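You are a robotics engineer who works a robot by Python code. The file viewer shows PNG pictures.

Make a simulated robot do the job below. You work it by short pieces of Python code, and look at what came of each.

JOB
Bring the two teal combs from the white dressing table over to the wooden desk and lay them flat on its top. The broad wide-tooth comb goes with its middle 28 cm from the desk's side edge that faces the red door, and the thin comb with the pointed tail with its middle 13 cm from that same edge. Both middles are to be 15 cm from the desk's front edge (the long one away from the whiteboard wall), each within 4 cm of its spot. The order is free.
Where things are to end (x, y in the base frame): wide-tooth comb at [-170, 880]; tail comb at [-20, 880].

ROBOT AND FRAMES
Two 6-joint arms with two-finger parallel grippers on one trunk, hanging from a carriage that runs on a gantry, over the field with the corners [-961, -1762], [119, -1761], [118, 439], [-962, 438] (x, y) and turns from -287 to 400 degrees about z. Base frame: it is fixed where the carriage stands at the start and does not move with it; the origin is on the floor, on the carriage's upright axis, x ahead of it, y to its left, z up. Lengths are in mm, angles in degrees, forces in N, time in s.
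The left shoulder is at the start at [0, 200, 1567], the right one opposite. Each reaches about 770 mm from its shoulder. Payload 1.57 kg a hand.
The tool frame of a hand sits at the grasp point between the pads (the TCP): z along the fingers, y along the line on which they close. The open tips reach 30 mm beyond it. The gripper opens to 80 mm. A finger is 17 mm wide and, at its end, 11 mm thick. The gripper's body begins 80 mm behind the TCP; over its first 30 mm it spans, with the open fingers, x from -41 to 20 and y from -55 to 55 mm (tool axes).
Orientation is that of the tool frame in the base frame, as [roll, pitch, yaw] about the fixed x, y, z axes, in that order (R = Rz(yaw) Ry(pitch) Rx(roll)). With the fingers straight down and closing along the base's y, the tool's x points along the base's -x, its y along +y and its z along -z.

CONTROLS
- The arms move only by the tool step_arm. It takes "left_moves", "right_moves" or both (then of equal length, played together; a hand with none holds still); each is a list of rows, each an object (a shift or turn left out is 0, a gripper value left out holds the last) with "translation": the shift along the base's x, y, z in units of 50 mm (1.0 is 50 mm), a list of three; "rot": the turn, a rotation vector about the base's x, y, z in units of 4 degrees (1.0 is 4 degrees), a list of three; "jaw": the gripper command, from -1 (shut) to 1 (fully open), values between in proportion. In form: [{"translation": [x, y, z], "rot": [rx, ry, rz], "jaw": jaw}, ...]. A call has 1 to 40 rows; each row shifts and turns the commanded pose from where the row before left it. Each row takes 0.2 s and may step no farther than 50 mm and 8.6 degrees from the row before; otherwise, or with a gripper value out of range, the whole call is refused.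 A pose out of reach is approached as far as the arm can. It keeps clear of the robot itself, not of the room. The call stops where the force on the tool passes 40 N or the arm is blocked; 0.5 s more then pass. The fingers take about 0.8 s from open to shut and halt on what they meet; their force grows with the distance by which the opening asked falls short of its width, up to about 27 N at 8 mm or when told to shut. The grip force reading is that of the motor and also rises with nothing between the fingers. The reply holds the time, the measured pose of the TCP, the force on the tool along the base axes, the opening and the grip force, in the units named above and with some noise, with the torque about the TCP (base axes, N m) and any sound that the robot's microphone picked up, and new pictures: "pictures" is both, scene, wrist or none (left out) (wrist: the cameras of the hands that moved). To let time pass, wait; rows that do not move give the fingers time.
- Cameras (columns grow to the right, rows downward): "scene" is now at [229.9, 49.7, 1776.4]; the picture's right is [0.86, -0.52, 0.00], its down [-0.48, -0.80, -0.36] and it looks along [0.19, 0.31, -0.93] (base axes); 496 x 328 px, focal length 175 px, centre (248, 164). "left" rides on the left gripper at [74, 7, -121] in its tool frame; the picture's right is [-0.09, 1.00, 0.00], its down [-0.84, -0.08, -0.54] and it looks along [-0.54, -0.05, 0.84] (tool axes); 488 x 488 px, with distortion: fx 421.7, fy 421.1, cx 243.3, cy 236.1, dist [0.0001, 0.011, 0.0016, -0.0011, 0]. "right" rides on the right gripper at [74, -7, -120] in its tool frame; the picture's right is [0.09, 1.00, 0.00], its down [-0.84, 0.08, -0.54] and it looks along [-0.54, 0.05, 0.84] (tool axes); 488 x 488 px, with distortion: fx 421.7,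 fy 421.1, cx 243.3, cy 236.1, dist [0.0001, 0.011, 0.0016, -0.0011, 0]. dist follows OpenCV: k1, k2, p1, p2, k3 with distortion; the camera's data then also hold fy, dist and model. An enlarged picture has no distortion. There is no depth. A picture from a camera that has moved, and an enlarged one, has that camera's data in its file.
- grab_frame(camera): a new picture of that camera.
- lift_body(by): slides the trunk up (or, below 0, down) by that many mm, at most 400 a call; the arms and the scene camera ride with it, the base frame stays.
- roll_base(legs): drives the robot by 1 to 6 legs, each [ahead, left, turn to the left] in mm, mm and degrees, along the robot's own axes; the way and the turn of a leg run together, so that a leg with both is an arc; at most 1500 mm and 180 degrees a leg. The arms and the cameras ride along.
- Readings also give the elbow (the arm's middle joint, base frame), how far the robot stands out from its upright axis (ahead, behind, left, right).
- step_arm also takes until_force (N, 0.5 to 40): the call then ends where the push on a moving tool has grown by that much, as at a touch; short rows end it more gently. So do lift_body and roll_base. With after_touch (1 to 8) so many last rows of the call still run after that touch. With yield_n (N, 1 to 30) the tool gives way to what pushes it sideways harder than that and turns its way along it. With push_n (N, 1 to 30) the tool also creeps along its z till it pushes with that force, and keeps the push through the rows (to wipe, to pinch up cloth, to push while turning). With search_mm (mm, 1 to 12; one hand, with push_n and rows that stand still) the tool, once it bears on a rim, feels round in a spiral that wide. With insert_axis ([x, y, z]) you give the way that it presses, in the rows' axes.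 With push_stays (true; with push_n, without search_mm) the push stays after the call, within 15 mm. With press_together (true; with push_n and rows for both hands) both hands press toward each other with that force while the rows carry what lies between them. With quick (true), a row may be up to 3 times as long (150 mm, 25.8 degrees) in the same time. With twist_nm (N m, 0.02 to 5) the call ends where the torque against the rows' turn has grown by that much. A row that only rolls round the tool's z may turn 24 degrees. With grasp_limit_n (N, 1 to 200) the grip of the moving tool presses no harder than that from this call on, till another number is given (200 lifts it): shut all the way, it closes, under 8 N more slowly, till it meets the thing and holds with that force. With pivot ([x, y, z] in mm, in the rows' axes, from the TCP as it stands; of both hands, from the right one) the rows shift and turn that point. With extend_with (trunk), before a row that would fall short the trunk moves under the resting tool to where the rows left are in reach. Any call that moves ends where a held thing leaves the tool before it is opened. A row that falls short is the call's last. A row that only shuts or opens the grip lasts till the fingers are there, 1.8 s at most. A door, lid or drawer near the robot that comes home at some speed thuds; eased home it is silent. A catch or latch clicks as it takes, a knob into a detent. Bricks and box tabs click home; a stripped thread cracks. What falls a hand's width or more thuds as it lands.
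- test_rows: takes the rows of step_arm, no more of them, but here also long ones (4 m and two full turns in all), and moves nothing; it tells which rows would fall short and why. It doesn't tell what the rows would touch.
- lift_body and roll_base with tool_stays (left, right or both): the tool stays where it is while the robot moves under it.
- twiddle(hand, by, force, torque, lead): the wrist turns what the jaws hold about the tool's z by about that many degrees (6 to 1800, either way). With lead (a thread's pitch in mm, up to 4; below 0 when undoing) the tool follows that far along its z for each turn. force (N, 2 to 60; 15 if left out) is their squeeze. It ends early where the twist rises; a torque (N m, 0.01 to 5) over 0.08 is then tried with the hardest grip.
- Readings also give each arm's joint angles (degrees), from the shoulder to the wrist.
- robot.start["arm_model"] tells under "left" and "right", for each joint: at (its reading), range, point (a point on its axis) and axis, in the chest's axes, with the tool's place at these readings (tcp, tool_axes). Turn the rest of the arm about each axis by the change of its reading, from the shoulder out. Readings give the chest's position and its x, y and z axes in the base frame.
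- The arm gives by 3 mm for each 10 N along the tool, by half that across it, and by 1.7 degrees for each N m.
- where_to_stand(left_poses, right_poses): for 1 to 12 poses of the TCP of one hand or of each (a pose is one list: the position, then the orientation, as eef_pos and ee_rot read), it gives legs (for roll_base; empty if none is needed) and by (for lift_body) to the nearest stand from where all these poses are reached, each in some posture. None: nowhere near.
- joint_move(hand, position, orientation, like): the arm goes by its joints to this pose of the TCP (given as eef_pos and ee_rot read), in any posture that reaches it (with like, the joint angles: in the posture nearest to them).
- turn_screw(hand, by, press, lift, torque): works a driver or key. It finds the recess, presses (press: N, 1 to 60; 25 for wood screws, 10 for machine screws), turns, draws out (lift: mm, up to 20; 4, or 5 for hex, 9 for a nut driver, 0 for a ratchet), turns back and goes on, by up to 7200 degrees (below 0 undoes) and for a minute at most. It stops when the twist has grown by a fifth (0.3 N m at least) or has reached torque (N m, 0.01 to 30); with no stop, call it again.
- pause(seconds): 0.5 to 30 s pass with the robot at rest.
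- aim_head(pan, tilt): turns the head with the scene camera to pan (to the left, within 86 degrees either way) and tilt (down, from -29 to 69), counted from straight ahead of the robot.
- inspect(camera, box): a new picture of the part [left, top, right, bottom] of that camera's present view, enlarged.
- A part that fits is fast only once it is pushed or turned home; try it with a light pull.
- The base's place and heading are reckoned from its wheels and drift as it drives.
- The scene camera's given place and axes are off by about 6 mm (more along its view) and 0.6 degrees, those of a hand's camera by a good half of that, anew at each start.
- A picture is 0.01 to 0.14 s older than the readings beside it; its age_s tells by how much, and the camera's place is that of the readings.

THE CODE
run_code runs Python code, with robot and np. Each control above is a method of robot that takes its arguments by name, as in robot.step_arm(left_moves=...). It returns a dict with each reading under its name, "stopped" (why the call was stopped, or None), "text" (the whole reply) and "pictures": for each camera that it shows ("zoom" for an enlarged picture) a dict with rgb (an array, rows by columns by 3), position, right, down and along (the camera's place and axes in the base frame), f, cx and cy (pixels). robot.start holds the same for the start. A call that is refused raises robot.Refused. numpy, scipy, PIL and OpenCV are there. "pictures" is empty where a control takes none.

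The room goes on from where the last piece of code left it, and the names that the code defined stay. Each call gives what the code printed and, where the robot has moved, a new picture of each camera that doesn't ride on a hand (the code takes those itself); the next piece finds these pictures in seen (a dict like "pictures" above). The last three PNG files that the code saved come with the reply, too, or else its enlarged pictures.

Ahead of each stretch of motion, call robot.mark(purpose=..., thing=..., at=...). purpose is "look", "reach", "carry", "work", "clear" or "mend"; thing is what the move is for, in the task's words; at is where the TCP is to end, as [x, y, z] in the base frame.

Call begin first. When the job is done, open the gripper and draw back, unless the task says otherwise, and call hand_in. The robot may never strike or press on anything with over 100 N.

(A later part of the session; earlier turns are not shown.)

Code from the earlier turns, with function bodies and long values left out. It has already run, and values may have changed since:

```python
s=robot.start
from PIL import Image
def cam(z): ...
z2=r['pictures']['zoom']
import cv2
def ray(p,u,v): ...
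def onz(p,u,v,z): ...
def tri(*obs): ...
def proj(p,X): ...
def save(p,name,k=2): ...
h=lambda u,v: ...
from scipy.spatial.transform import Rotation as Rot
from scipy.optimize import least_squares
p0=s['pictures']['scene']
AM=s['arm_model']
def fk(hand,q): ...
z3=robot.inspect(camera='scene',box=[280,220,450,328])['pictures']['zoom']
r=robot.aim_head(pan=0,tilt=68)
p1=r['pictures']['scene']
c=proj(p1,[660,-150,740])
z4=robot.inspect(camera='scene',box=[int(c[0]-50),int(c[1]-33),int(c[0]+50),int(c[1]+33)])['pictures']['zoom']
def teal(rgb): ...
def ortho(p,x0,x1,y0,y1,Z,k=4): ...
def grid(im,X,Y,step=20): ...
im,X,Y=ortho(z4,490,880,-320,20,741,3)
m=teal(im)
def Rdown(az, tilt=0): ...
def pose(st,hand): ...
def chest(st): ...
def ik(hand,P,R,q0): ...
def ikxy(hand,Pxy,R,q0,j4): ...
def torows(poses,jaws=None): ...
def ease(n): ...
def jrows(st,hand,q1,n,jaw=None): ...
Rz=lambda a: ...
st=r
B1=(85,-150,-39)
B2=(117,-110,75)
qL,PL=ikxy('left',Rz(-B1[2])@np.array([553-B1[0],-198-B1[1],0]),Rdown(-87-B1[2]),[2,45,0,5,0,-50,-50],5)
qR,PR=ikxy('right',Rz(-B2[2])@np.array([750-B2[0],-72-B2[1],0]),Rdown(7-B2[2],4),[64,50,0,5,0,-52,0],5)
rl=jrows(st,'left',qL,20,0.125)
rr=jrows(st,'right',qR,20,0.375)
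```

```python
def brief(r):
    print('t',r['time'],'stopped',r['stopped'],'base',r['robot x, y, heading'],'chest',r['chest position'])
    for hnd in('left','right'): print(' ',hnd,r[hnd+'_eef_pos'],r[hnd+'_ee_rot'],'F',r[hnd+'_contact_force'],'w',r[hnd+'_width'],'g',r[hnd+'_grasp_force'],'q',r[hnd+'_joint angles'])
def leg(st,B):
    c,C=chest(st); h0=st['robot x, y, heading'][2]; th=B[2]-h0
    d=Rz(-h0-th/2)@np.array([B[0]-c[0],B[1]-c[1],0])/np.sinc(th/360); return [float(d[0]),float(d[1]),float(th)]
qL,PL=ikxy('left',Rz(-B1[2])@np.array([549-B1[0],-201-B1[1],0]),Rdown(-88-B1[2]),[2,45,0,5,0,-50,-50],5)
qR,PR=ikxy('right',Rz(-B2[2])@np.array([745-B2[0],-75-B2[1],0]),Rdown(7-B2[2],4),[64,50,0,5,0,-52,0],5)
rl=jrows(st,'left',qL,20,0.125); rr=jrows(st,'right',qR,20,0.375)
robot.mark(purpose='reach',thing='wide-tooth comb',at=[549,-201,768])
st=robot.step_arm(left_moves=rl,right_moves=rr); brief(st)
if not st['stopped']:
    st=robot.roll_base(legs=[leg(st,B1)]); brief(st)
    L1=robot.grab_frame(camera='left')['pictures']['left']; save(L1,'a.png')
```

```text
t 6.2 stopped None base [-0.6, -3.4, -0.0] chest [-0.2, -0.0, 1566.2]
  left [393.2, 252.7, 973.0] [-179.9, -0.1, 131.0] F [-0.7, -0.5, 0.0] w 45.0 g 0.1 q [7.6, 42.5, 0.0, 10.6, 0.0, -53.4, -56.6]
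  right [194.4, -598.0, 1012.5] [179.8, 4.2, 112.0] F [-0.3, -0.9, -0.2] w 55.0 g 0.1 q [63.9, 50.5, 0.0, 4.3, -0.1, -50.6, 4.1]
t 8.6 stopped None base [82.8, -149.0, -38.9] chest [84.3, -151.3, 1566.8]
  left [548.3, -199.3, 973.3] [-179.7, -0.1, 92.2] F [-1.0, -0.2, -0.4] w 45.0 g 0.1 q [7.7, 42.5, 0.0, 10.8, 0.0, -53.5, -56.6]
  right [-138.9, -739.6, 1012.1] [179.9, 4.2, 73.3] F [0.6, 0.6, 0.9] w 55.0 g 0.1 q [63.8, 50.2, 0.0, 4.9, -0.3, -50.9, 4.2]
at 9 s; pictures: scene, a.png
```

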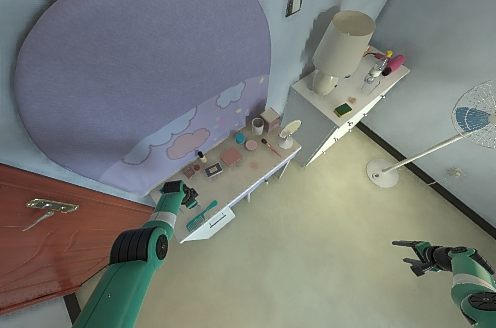

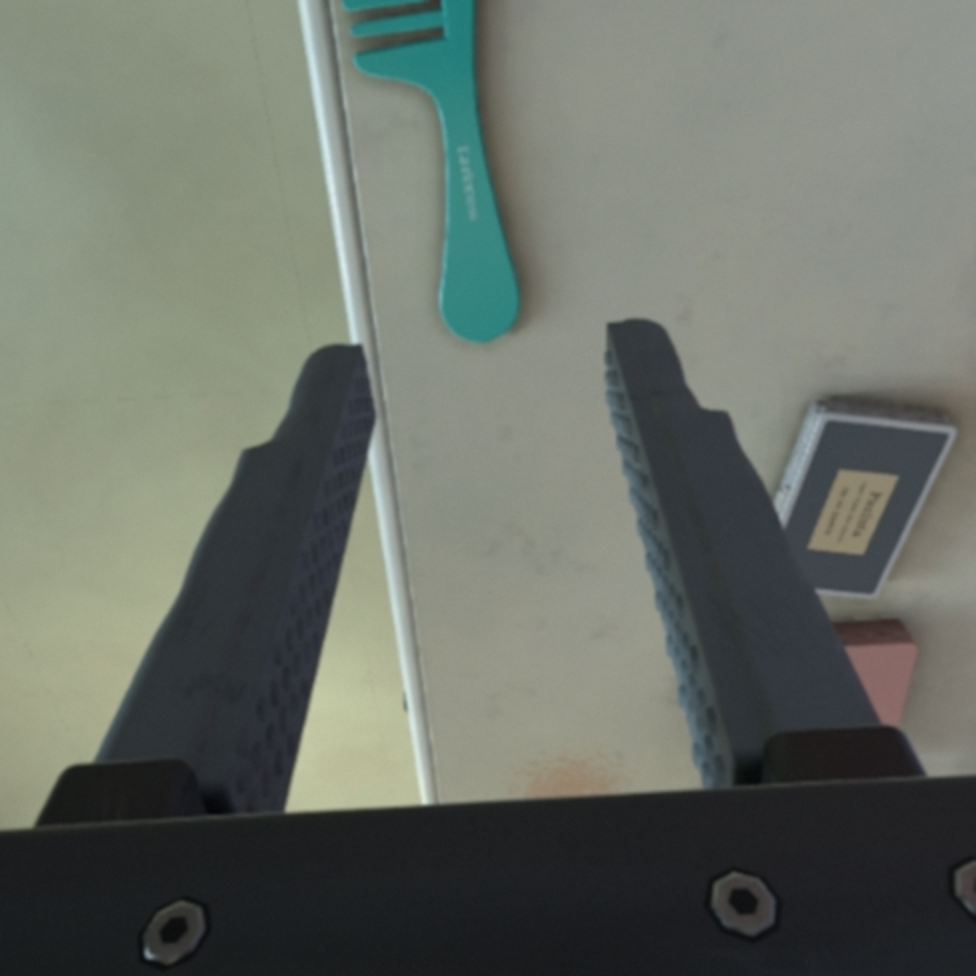

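```python
print(onz(L1,*h(461,122),741))
L1z=robot.inspect(camera='left',box=[135,0,315,180])['pictures']['zoom']
st=robot.lift_body(by=-170); brief(st)
L2=robot.grab_frame(camera='left')['pictures']['left']; save(L2,'a.png')
ims=[]
for p_ in (L1z,L2):
    im,X,Y=ortho(p_,490,600,-310,-120,741,5); ims.append(grid(im,X,Y,10))
Image.fromarray(np.hstack(ims)).save('b.png')
```

```text
[ 538.38245727 -188.03536084  741.        ]
t 11.1 stopped None base [82.9, -149.3, -39.0] chest [82.6, -149.1, 1396.6]
  left [548.7, -200.4, 803.5] [-179.7, -0.1, 92.2] F [0.2, -0.8, 0.6] w 45.0 g 0.1 q [7.6, 42.6, 0.0, 10.7, 0.0, -53.5, -56.6]
  right [-139.5, -739.2, 843.0] [179.9, 4.3, 73.2] F [-0.9, 0.7, 0.8] w 55.0 g 0.1 q [63.8, 50.4, 0.0, 4.8, -0.3, -50.9, 4.3]
at 11 s; pictures: scene, a.png, b.png
```

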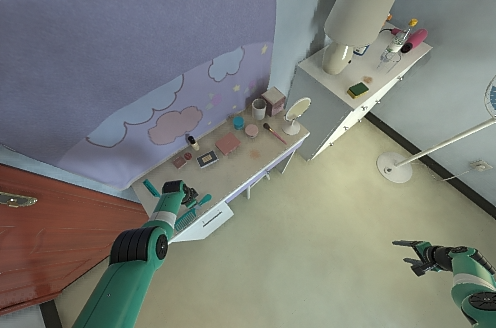

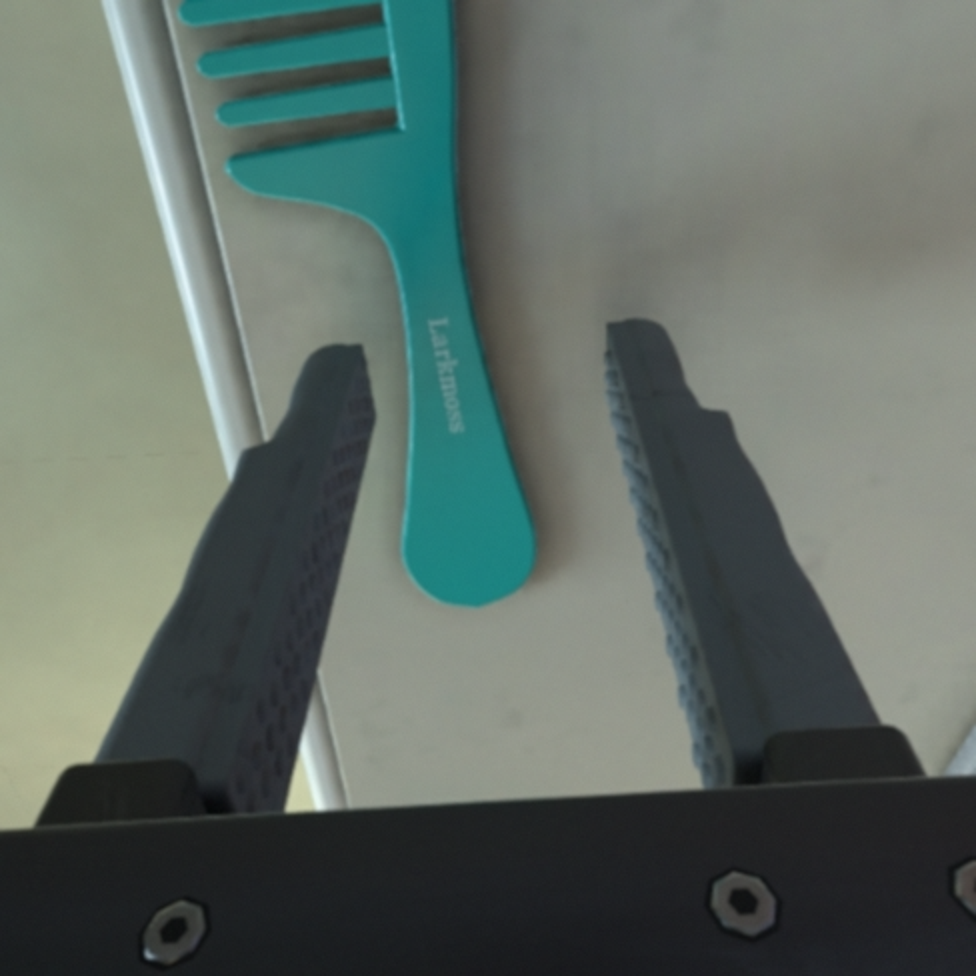

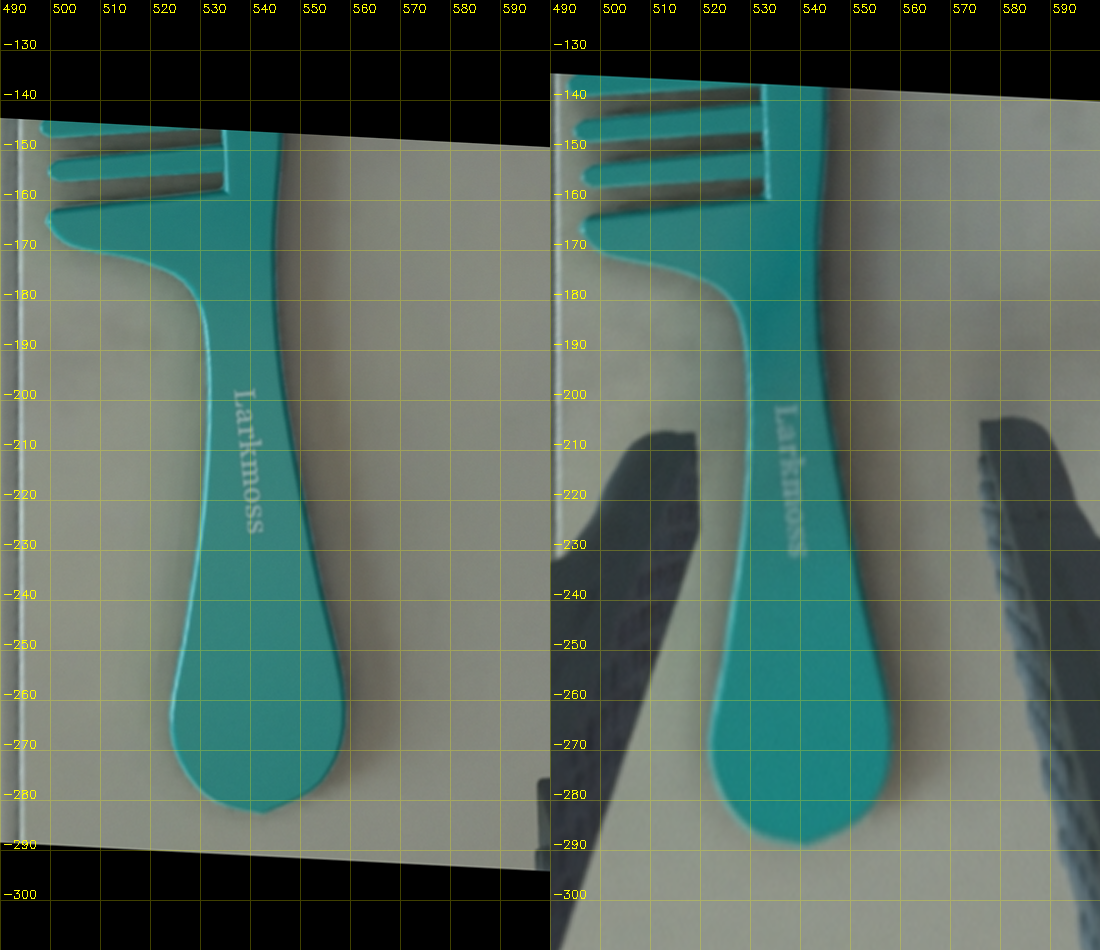

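```python
P,R=pose(st,'left')
for t in ([8.5,22.5,30],[8.5,-22.5,30],[-8.5,22.5,30],[-8.5,-22.5,30]): print(t,(proj(L2,P+R@np.array(t))+.5)*2-.5)
ims=[]
for p_ in (L1z,L2):
    im,X,Y=ortho(p_,490,600,-300,-120,756,5); ims.append(grid(im,X,Y,10))
Image.fromarray(np.hstack(ims)).save('b.png')
m=teal(im)
for y in range(-170,-210,-4):
    i=np.argmin(abs(Y[:,0]-y)); xs=X[i][m[i]]; print(y,xs.min().round(1),xs.max().round(1),((xs.min()+xs.max())/2).round(1))
c=proj(seen['scene'],[540,-185,755])
z5=robot.inspect(camera='scene',box=[int(c[0]-41),int(c[1]-30),int(c[0]+41),int(c[1]+24)])['pictures']['zoom']; save(z5,'a.png')
```

```text
[8.5, 22.5, 30] [600.23548113 325.87092292]
[8.5, -22.5, 30] [365.38241831 345.96787451]
[-8.5, 22.5, 30] [601.85938053 404.70875138]
[-8.5, -22.5, 30] [379.5164566  422.81668937]
-170 516.8 544.2 530.5
-174 526.0 544.4 535.2
-178 529.0 544.4 536.7
-182 530.2 544.6 537.4
-186 530.6 545.0 537.8
-190 531.0 545.4 538.2
-194 531.2 545.8 538.5
-198 531.2 546.4 538.8
-202 531.0 547.4 539.2
-206 531.0 547.8 539.4
at 11 s; pictures: b.png, a.png
```

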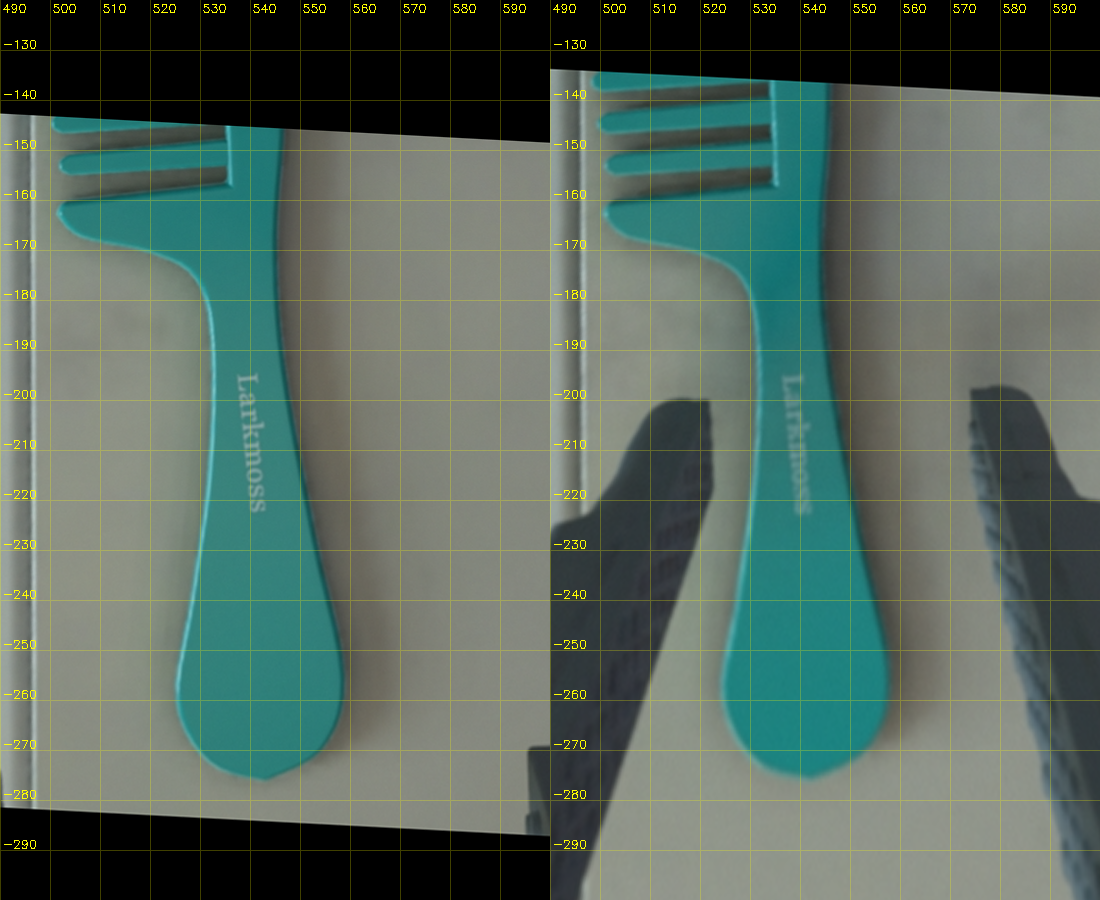

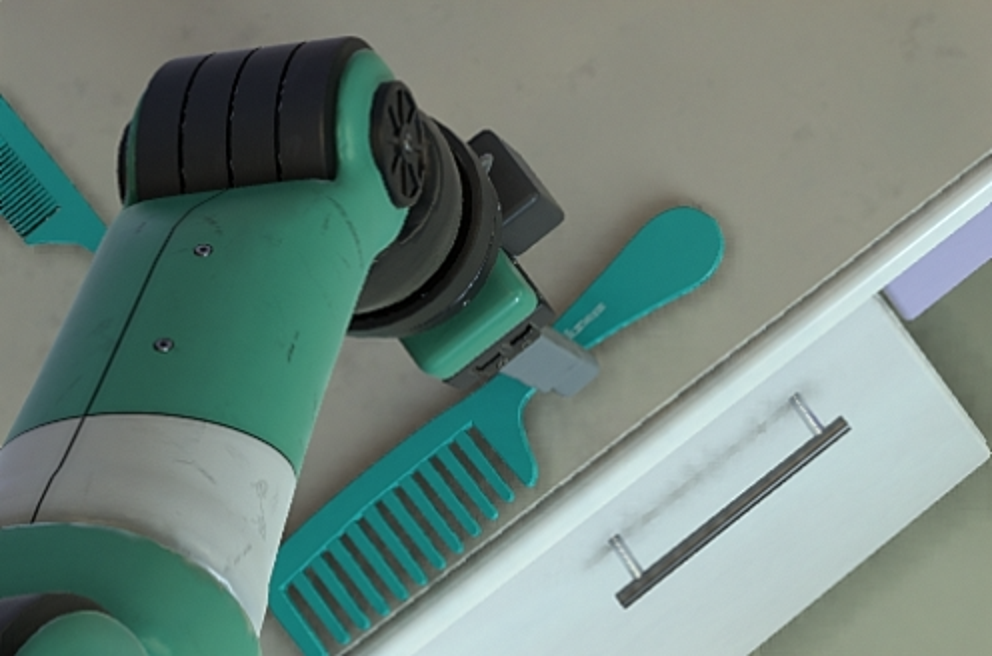

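```python
def shell(st,hand,xy,R,j4=None):
    c,C=chest(st); q0=np.array(st[hand+'_joint angles']); P0,_=pose(st,hand)
    off=P0-(c+C@fk(hand,q0)[0])
    q,Pc=ikxy(hand,C.T@(np.array([xy[0],xy[1],0])-c-off),C.T@R,q0,q0[3] if j4 is None else j4)
    return q,c+C@Pc+off
def lrows(st,hand,P1,R1,n,jaw=None):
    P0,R0=pose(st,hand); rv=Rot.from_matrix(R1@R0.T).as_rotvec()
    return torows([(P0,R0)]+[(P0+(np.array(P1)-P0)*t,Rot.from_rotvec(rv*t).as_matrix()@R0) for t in ease(n)],jaw)
Rg=Rdown(-85); q,Pg=shell(st,'left',(538,-188),Rg); print(q.round(1),Pg)
rows=lrows(st,'left',Pg,Rg,5); t=robot.test_rows(left_moves=rows)['text']; print(t)
if t.startswith('every'):
    robot.mark(purpose='reach',thing='wide-tooth comb',at=[538,-188,781])
    st=robot.step_arm(left_moves=rows,until_force=4,pictures='wrist'); brief(st)
    L3=st['pictures']['left']; save(L3,'a.png')
    ims=[]
    for p_ in (L2,L3):
        im,X,Y=ortho(p_,480,590,-300,-110,756,5); ims.append(grid(im,X,Y,10))
    Image.fromarray(np.hstack(ims)).save('b.png')
```

```text
[  8.4  40.1   0.   10.7   0.  -50.8 -54.5] [ 537.97457261 -187.99784297  786.53906867]
every row is in reach
t 12.8 stopped None base [82.8, -149.3, -39.0] chest [82.5, -149.1, 1396.7]
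  left [537.8, -186.4, 787.8] [179.9, 0.2, 94.9] F [-0.3, -0.2, -0.4] w 45.0 g 0.0 q [8.4, 41.7, 0.0, 7.0, 0.1, -48.6, -54.6]
  right [-141.2, -738.1, 842.0] [179.9, 4.2, 73.2] F [-0.4, 0.0, -0.1] w 55.0 g 0.1 q [63.8, 50.5, 0.0, 4.3, -0.3, -50.6, 4.2]
at 13 s; pictures: scene, a.png, b.png
```

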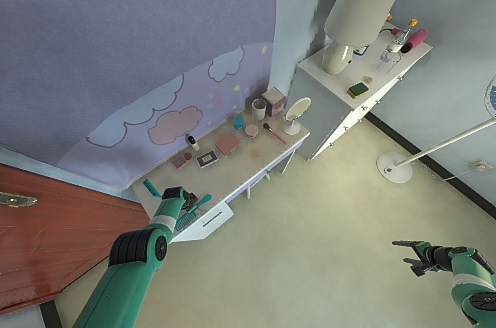

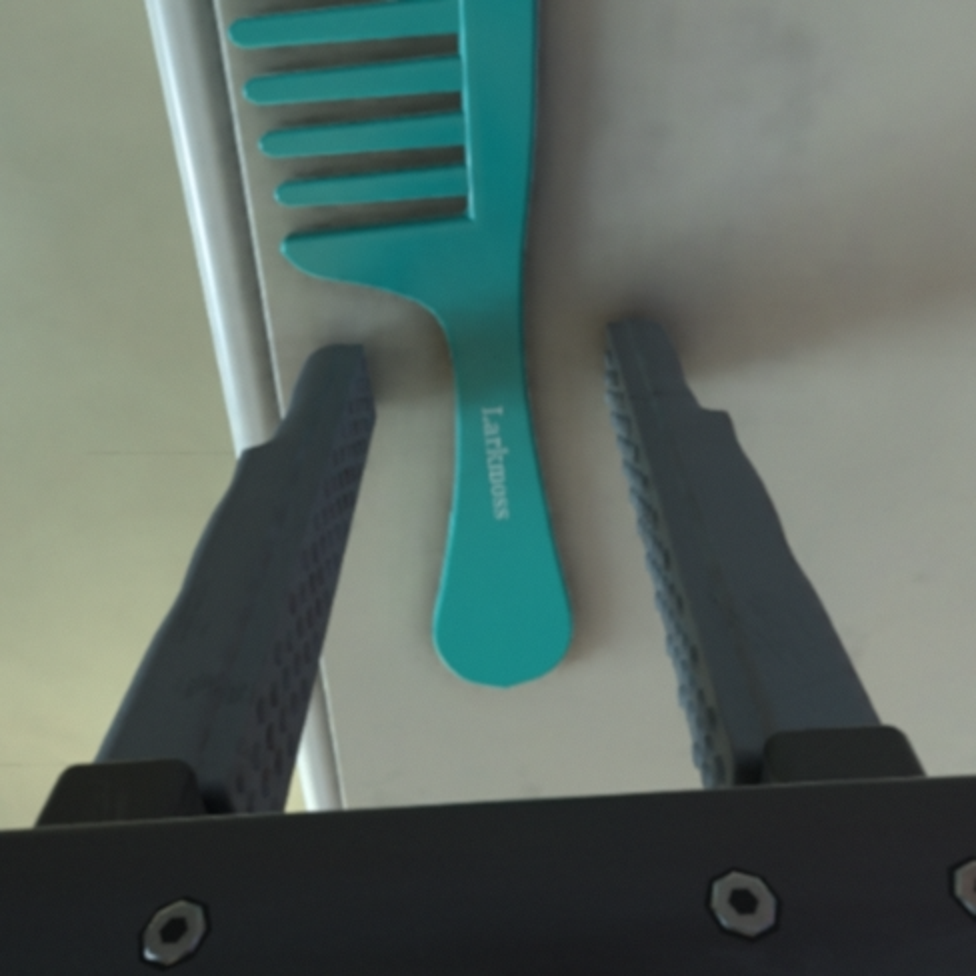

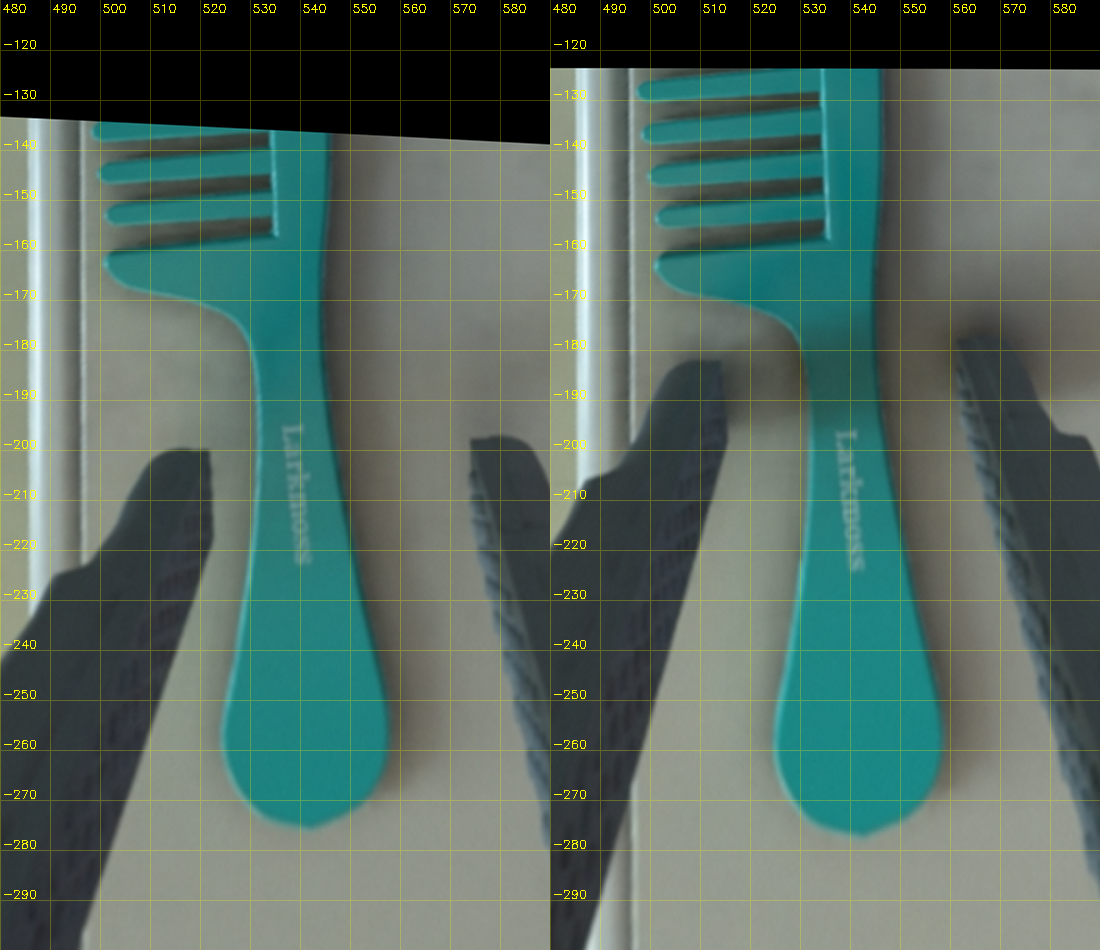

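```python
st=robot.lift_body(by=-9,until_force=2); brief(st); print(st['left_torque'])
L4=robot.inspect(camera='left',box=[150,90,350,290])['pictures']['zoom']; save(L4,'a.png')
```

```text
t 13.9 stopped the force on the tool changed by as much as was asked; the commanded pose is now the measured one base [82.9, -149.4, -39.0] chest [84.7, -151.2, 1394.2]
  left [538.1, -187.4, 783.6] [179.9, 0.2, 95.0] F [0.4, -0.9, 1.4] w 44.9 g 0.1 q [8.4, 41.0, 0.0, 8.5, 0.1, -49.3, -54.5]
  right [-141.8, -738.1, 840.2] [179.9, 4.3, 73.2] F [0.5, 1.5, -0.7] w 55.0 g 0.0 q [63.9, 50.2, 0.0, 5.0, -0.3, -50.9, 4.2]
[-0.02, 0.04, 0.02]
at 14 s; pictures: scene, a.png
```

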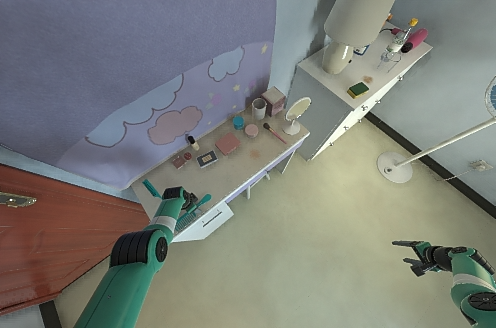

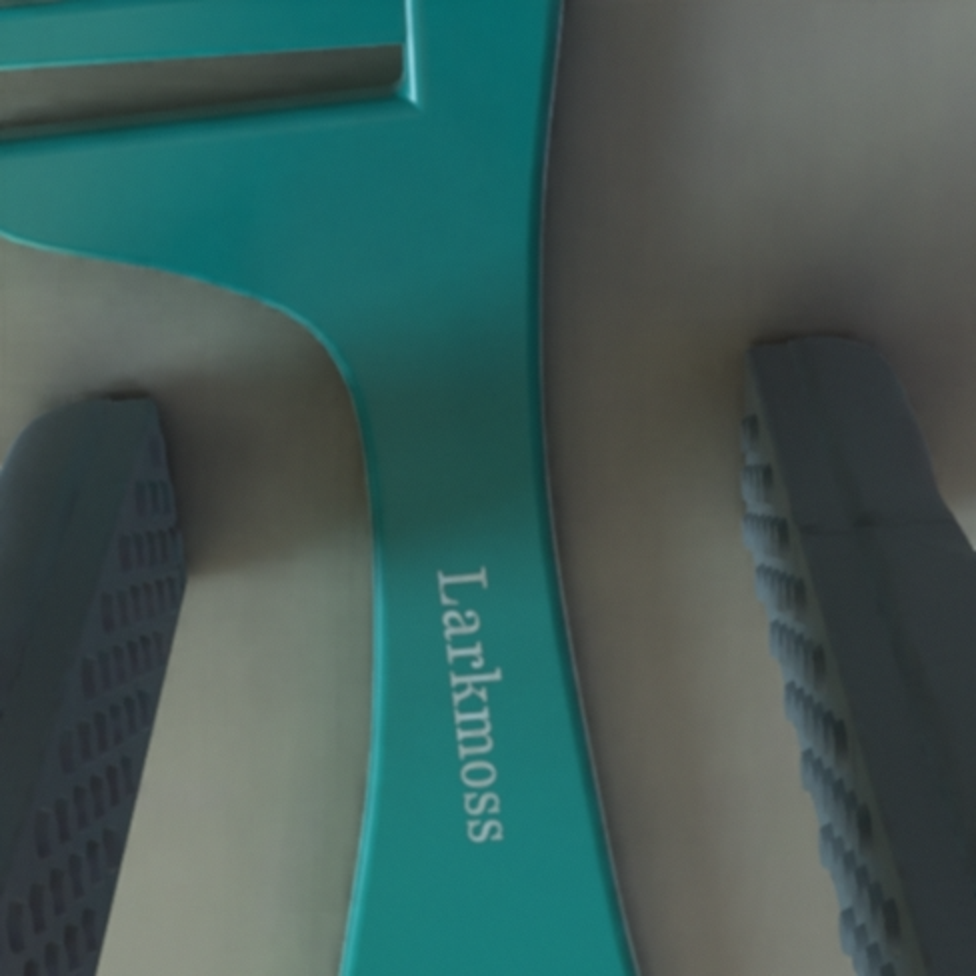

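```python
st=robot.pause(seconds=0.6); print(st['text'])
```

```text
time: 14.5
left_eef_pos: [537.7, -187.0, 783.5]
left_ee_rot: [180.0, 0.2, 95.0]
left_contact_force: [0.4, -0.7, 0.2]
left_mean force: [0.13, -0.44, 0.63]
left_torque: [-0.05, 0.01, -0.03]
left_width: 44.8
left_grasp_force: 0.0
left_joint angles: [8.5, 41.0, 0.0, 8.4, 0.1, -49.3, -54.6]
left_elbow: [402.5, -107.8, 1185.2]
right_eef_pos: [-141.9, -737.9, 840.2]
right_ee_rot: [179.9, 4.2, 73.2]
right_contact_force: [0.1, 0.4, 0.0]
right_mean force: [-0.09, -0.04, -0.32]
right_torque: [0.02, 0.0, 0.0]
right_width: 55.0
right_grasp_force: 0.0
right_joint angles: [63.9, 50.2, 0.0, 5.0, -0.3, -50.9, 4.2]
right_elbow: [-95.1, -551.6, 1226.3]
trunk travel left (down, up): [-393.0, 243.0]
robot x, y, heading: [82.9, -149.3, -39.0]
stands out: [422.0, 94.0, 338.0, 638.0]
chest position: [84.6, -151.1, 1394.3]
chest axes: [[0.7785, -0.6276, 0.0001], [0.6276, 0.7785, 0.0], [0.0, 0.0001, 1.0]]
head pan, tilt: [0.0, 68.0]
at 14 s; pictures: scene
```

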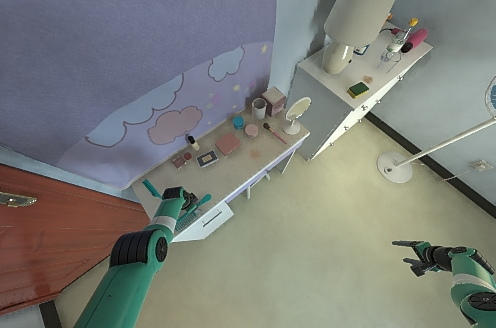

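```python
L5=robot.grab_frame(camera='left')['pictures']['left']
def g(im,s1=2,s2=20):
    a=cv2.cvtColor(im,cv2.COLOR_RGB2GRAY).astype(np.float32); return cv2.GaussianBlur(a,(0,0),s1)-cv2.GaussianBlur(a,(0,0),s2)
def shift(pa,pb,box,Z,s1=2,s2=20,mg=6):
    a=g(ortho(pa,box[0]-mg,box[1]+mg,box[2]-mg,box[3]+mg,Z,5)[0],s1,s2); b=g(ortho(pb,box[0]-mg,box[1]+mg,box[2]-mg,box[3]+mg,Z,5)[0],s1,s2)[5*mg:-5*mg,5*mg:-5*mg]
    m=cv2.matchTemplate(a,b,cv2.TM_CCOEFF_NORMED); _,v,_,l=cv2.minMaxLoc(m); return round(l[0]/5-mg,1),round(mg-l[1]/5,1),round(v,2)
for Z in (748,750,752,754,756,758,760):
    print(Z,'corner',shift(L1,L5,(520,548,-170,-150),Z),'end',shift(L1,L5,(524,560,-280,-255),Z),'stain',shift(L1,L5,(560,610,-165,-153),Z,4,25,4),'stain2',shift(L1,L5,(595,630,-230,-180),Z,4,25),'edge',shift(L1,L5,(493,499,-190,-175),Z))
ims=[]
for p_ in (L1,L5):
    im,X,Y=ortho(p_,480,650,-330,-120,754,4); ims.append(np.clip(128+12*g(im,3,25),0,255).astype(np.uint8))
Image.fromarray(np.hstack(ims)).save('b.png')
c=proj(seen['scene'],[530,-187,755])
z5=robot.inspect(camera='scene',box=[int(c[0]-24),int(c[1]-16),int(c[0]+24),int(c[1]+16)])['pictures']['zoom']; save(z5,'a.png')
```

```text
748 corner (-0.2, 2.0, 0.86) end (0.6, 4.4, 0.73) stain (0.4, -0.8, 0.56) stain2 (-1.2, 3.0, 0.1) edge (0.8, -6.0, 0.97)
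750 corner (0.0, 1.6, 0.88) end (0.6, 3.4, 0.71) stain (0.6, -0.6, 0.58) stain2 (-1.2, 3.4, 0.08) edge (0.4, -5.4, 0.97)
752 corner (0.0, 1.2, 0.89) end (0.6, 2.6, 0.72) stain (0.6, -0.6, 0.58) stain2 (6.0, 0.6, 0.08) edge (0.2, -5.0, 0.97)
754 corner (0.0, 0.8, 0.91) end (0.8, 1.2, 0.73) stain (0.8, -0.8, 0.58) stain2 (5.8, 1.6, 0.08) edge (0.0, -4.6, 0.97)
756 corner (0.2, 0.4, 0.92) end (0.8, -0.2, 0.75) stain (1.0, -0.8, 0.58) stain2 (5.4, 2.6, 0.08) edge (-0.4, 3.0, 0.97)
758 corner (0.2, 0.0, 0.92) end (1.0, -1.6, 0.76) stain (1.4, -0.8, 0.58) stain2 (5.4, 3.0, 0.07) edge (-0.6, 3.0, 0.97)
760 corner (0.4, -0.2, 0.93) end (1.0, -2.8, 0.76) stain (1.6, -1.0, 0.57) stain2 (6.0, -1.4, 0.06) edge (-0.8, 3.0, 0.96)
at 14 s; pictures: b.png, a.png
```

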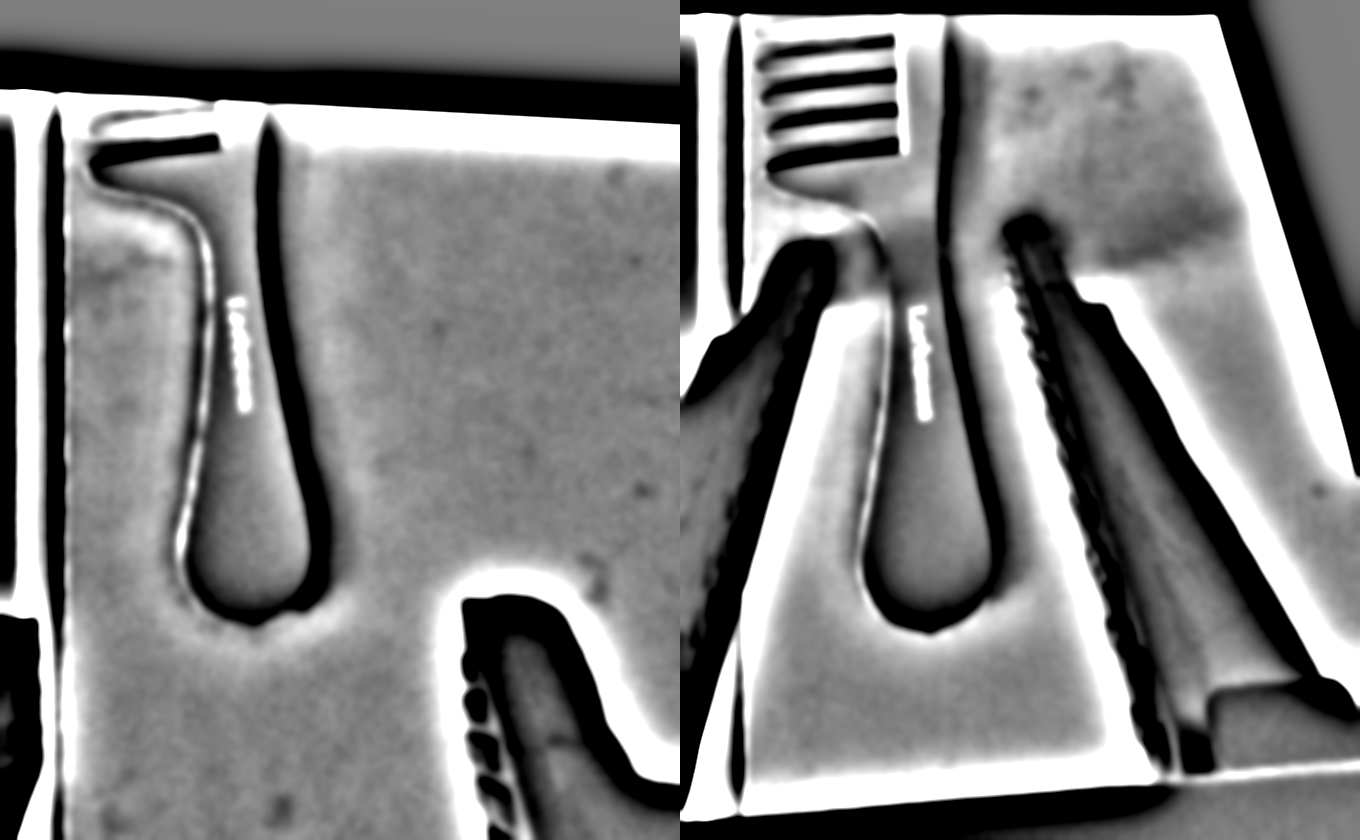

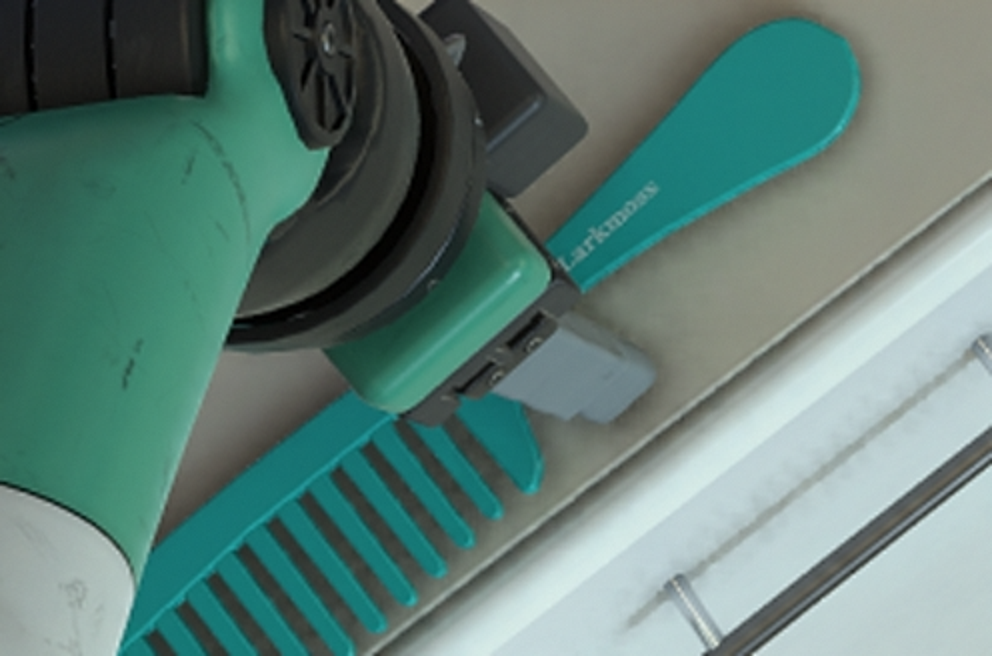

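```python
robot.mark(purpose='reach',thing='wide-tooth comb',at=[538,-187,783])
st=robot.step_arm(left_moves=[{'jaw':-1}],grasp_limit_n=15,pictures='wrist'); brief(st)
L6=st['pictures']['left']; save(L6,'a.png')
L7=robot.inspect(camera='left',box=[180,130,310,260])['pictures']['zoom']; save(L7,'b.png')
```

```text
t 16.1 stopped None base [82.9, -149.3, -39.0] chest [84.6, -151.0, 1394.3]
  left [537.7, -186.9, 783.5] [180.0, 0.2, 95.0] F [0.5, 0.2, 0.6] w 16.7 g 12.6 q [8.5, 41.0, 0.0, 8.5, 0.1, -49.4, -54.6]
  right [-141.9, -737.8, 840.1] [179.9, 4.2, 73.2] F [-0.5, 0.1, 0.6] w 55.0 g 0.1 q [63.9, 50.1, 0.0, 5.1, -0.3, -51.0, 4.2]
at 16 s; pictures: scene, a.png, b.png
```

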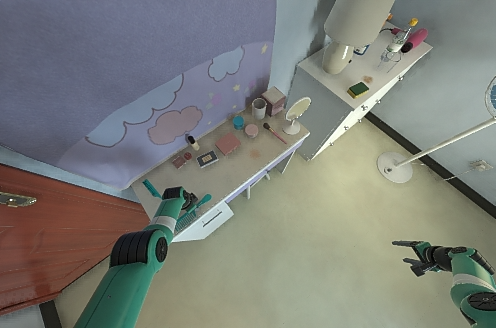

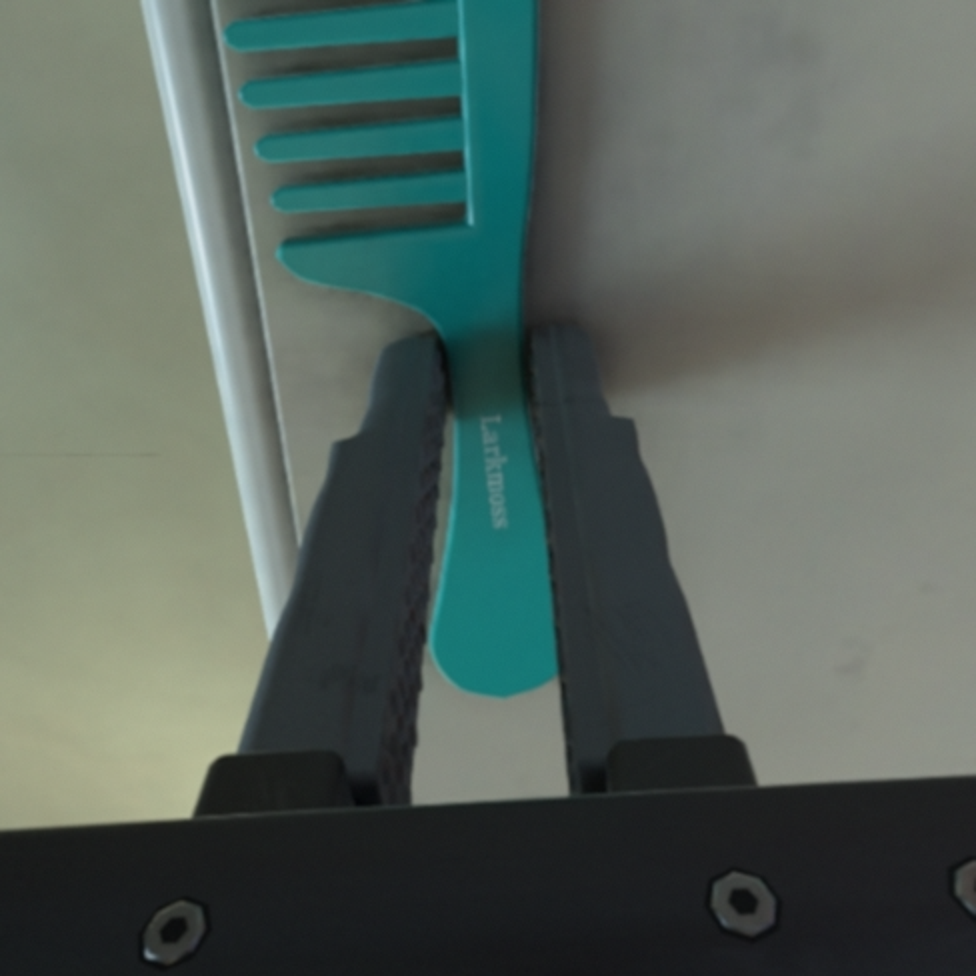

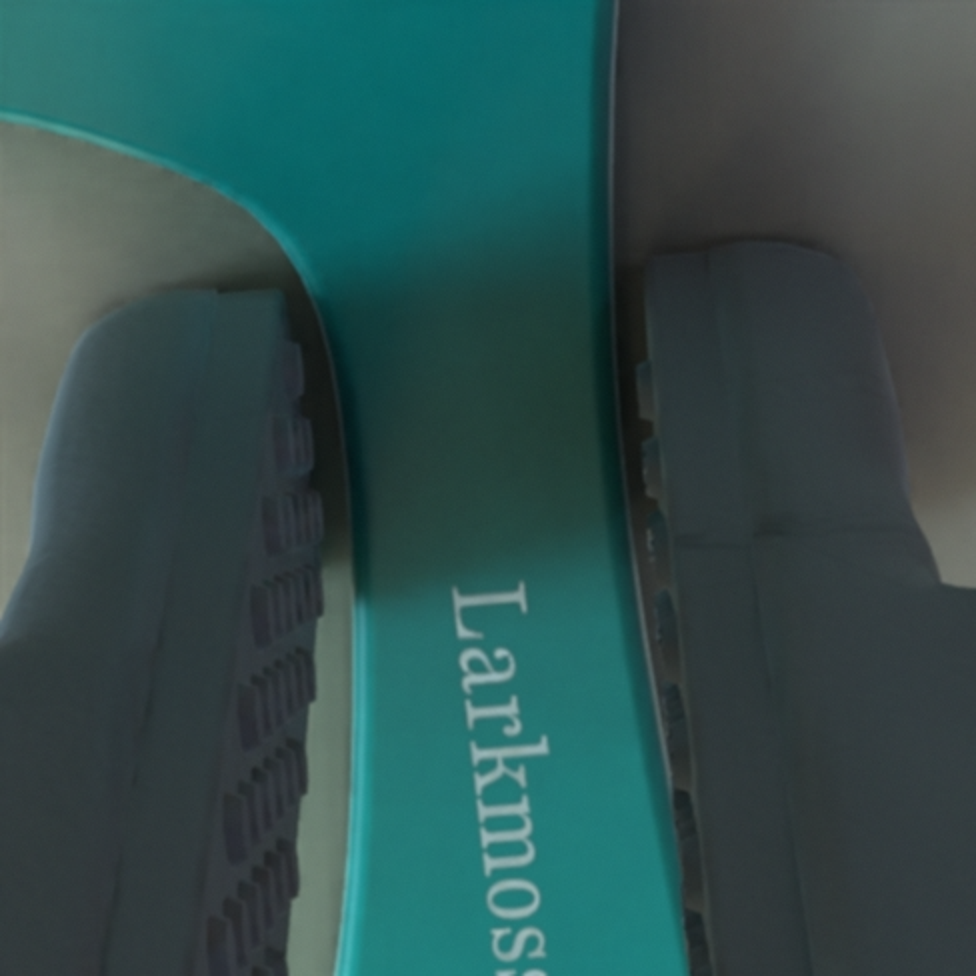

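```python
GL=pose(st,'left')
robot.mark(purpose='carry',thing='wide-tooth comb',at=[538,-187,893])
st=robot.lift_body(by=110); brief(st)
L8=robot.grab_frame(camera='left')['pictures']['left']; save(L8,'a.png')
```

```text
t 18.1 stopped None base [82.9, -149.3, -39.0] chest [83.4, -149.2, 1504.7]
  left [536.5, -188.1, 893.6] [180.0, 0.2, 95.0] F [0.4, -0.2, -0.4] w 16.7 g 13.1 q [8.5, 41.0, 0.0, 8.5, 0.1, -49.4, -54.6]
  right [-140.1, -738.8, 950.2] [179.9, 4.2, 73.2] F [0.5, -0.7, -0.6] w 55.0 g 0.1 q [63.8, 49.8, 0.0, 5.9, -0.3, -51.5, 4.2]
at 18 s; pictures: scene, a.png
```

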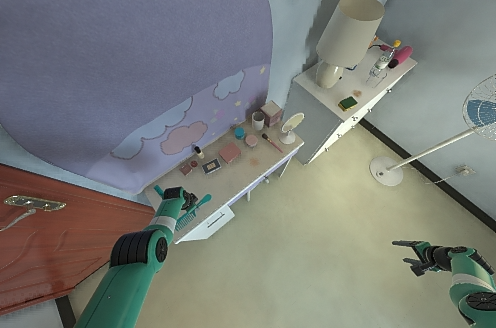

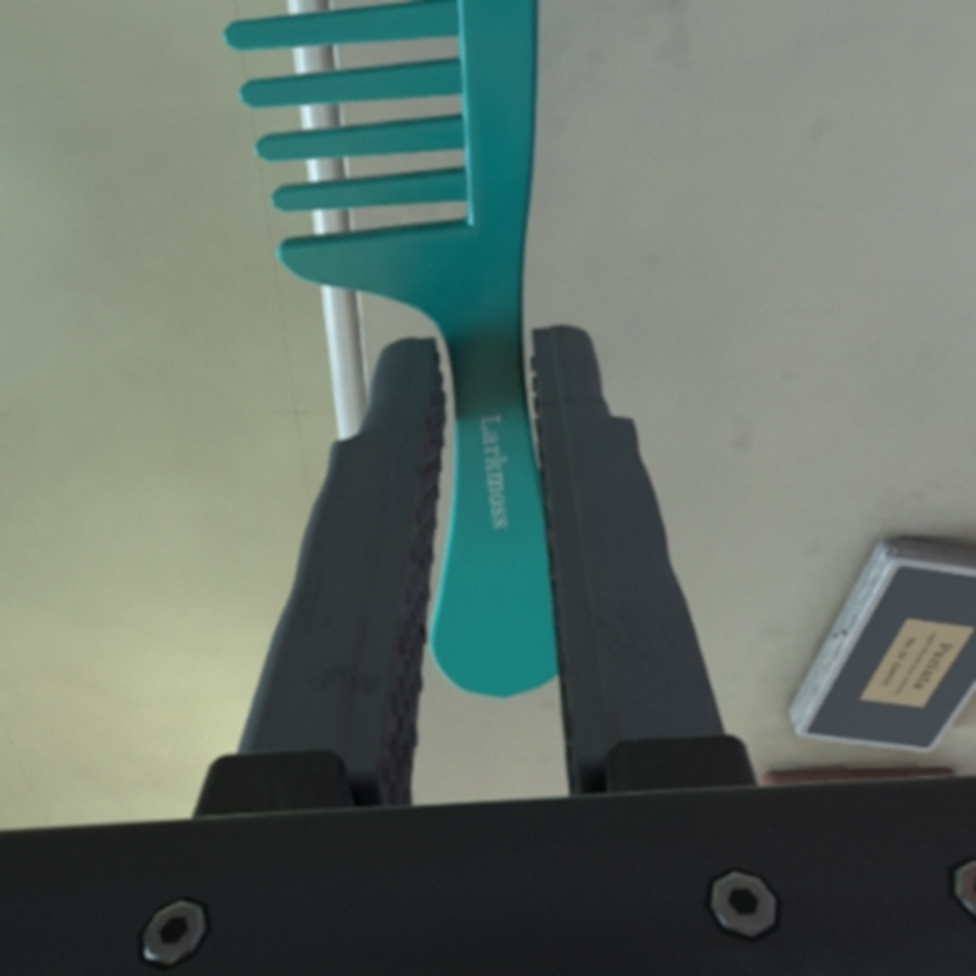

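```python
def stand(st,hand,xy,hd):
    c,C=chest(st); P,_=pose(st,hand); d=Rz(hd-st['robot x, y, heading'][2])@(P-c); return (xy[0]-d[0],xy[1]-d[1],hd)
B=stand(st,'right',(733,-65),74.5); print(B,leg(st,B))
robot.mark(purpose='reach',thing='tail comb',at=[733,-65,784])
st=robot.roll_base(legs=[leg(st,B)]); brief(st)
R1=robot.grab_frame(camera='right')['pictures']['right']; L9=robot.grab_frame(camera='left')['pictures']['left']
Image.fromarray(np.hstack([L9['rgb'],R1['rgb']])).save('a.png')
im,X,Y=ortho(R1,660,880,-140,20,756,5); Image.fromarray(grid(im,X,Y,10)).save('b.png')
S2=st['pictures']['scene']
c=proj(S2,[-190,930,750]); print(c)
D1=robot.inspect(camera='scene',box=[int(c[0]-75),int(c[1]-50),int(c[0]+75),int(c[1]+50)])['pictures']['zoom']; save(D1,'c.png')
```

```text
(np.float64(103.18096323773852), np.float64(-95.1395244132498), 74.5) [41.83252963678802, 53.83738300618608, 113.5]
t 23.4 stopped None base [105.2, -93.3, 74.8] chest [102.8, -94.8, 1503.9]
  left [-47.0, 334.8, 894.6] [180.0, 0.1, -151.0] F [0.1, -0.3, -0.4] w 16.7 g 13.2 q [8.4, 40.9, 0.0, 8.6, 0.1, -49.4, -54.5]
  right [732.4, -61.0, 948.6] [180.0, 4.2, -172.9] F [-0.1, 0.0, 0.2] w 55.0 g 0.1 q [63.8, 50.0, 0.0, 5.3, -0.3, -51.1, 4.2]
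[164.17515117 126.2814306 ]
at 23 s; pictures: scene, a.png, b.png, c.png
```

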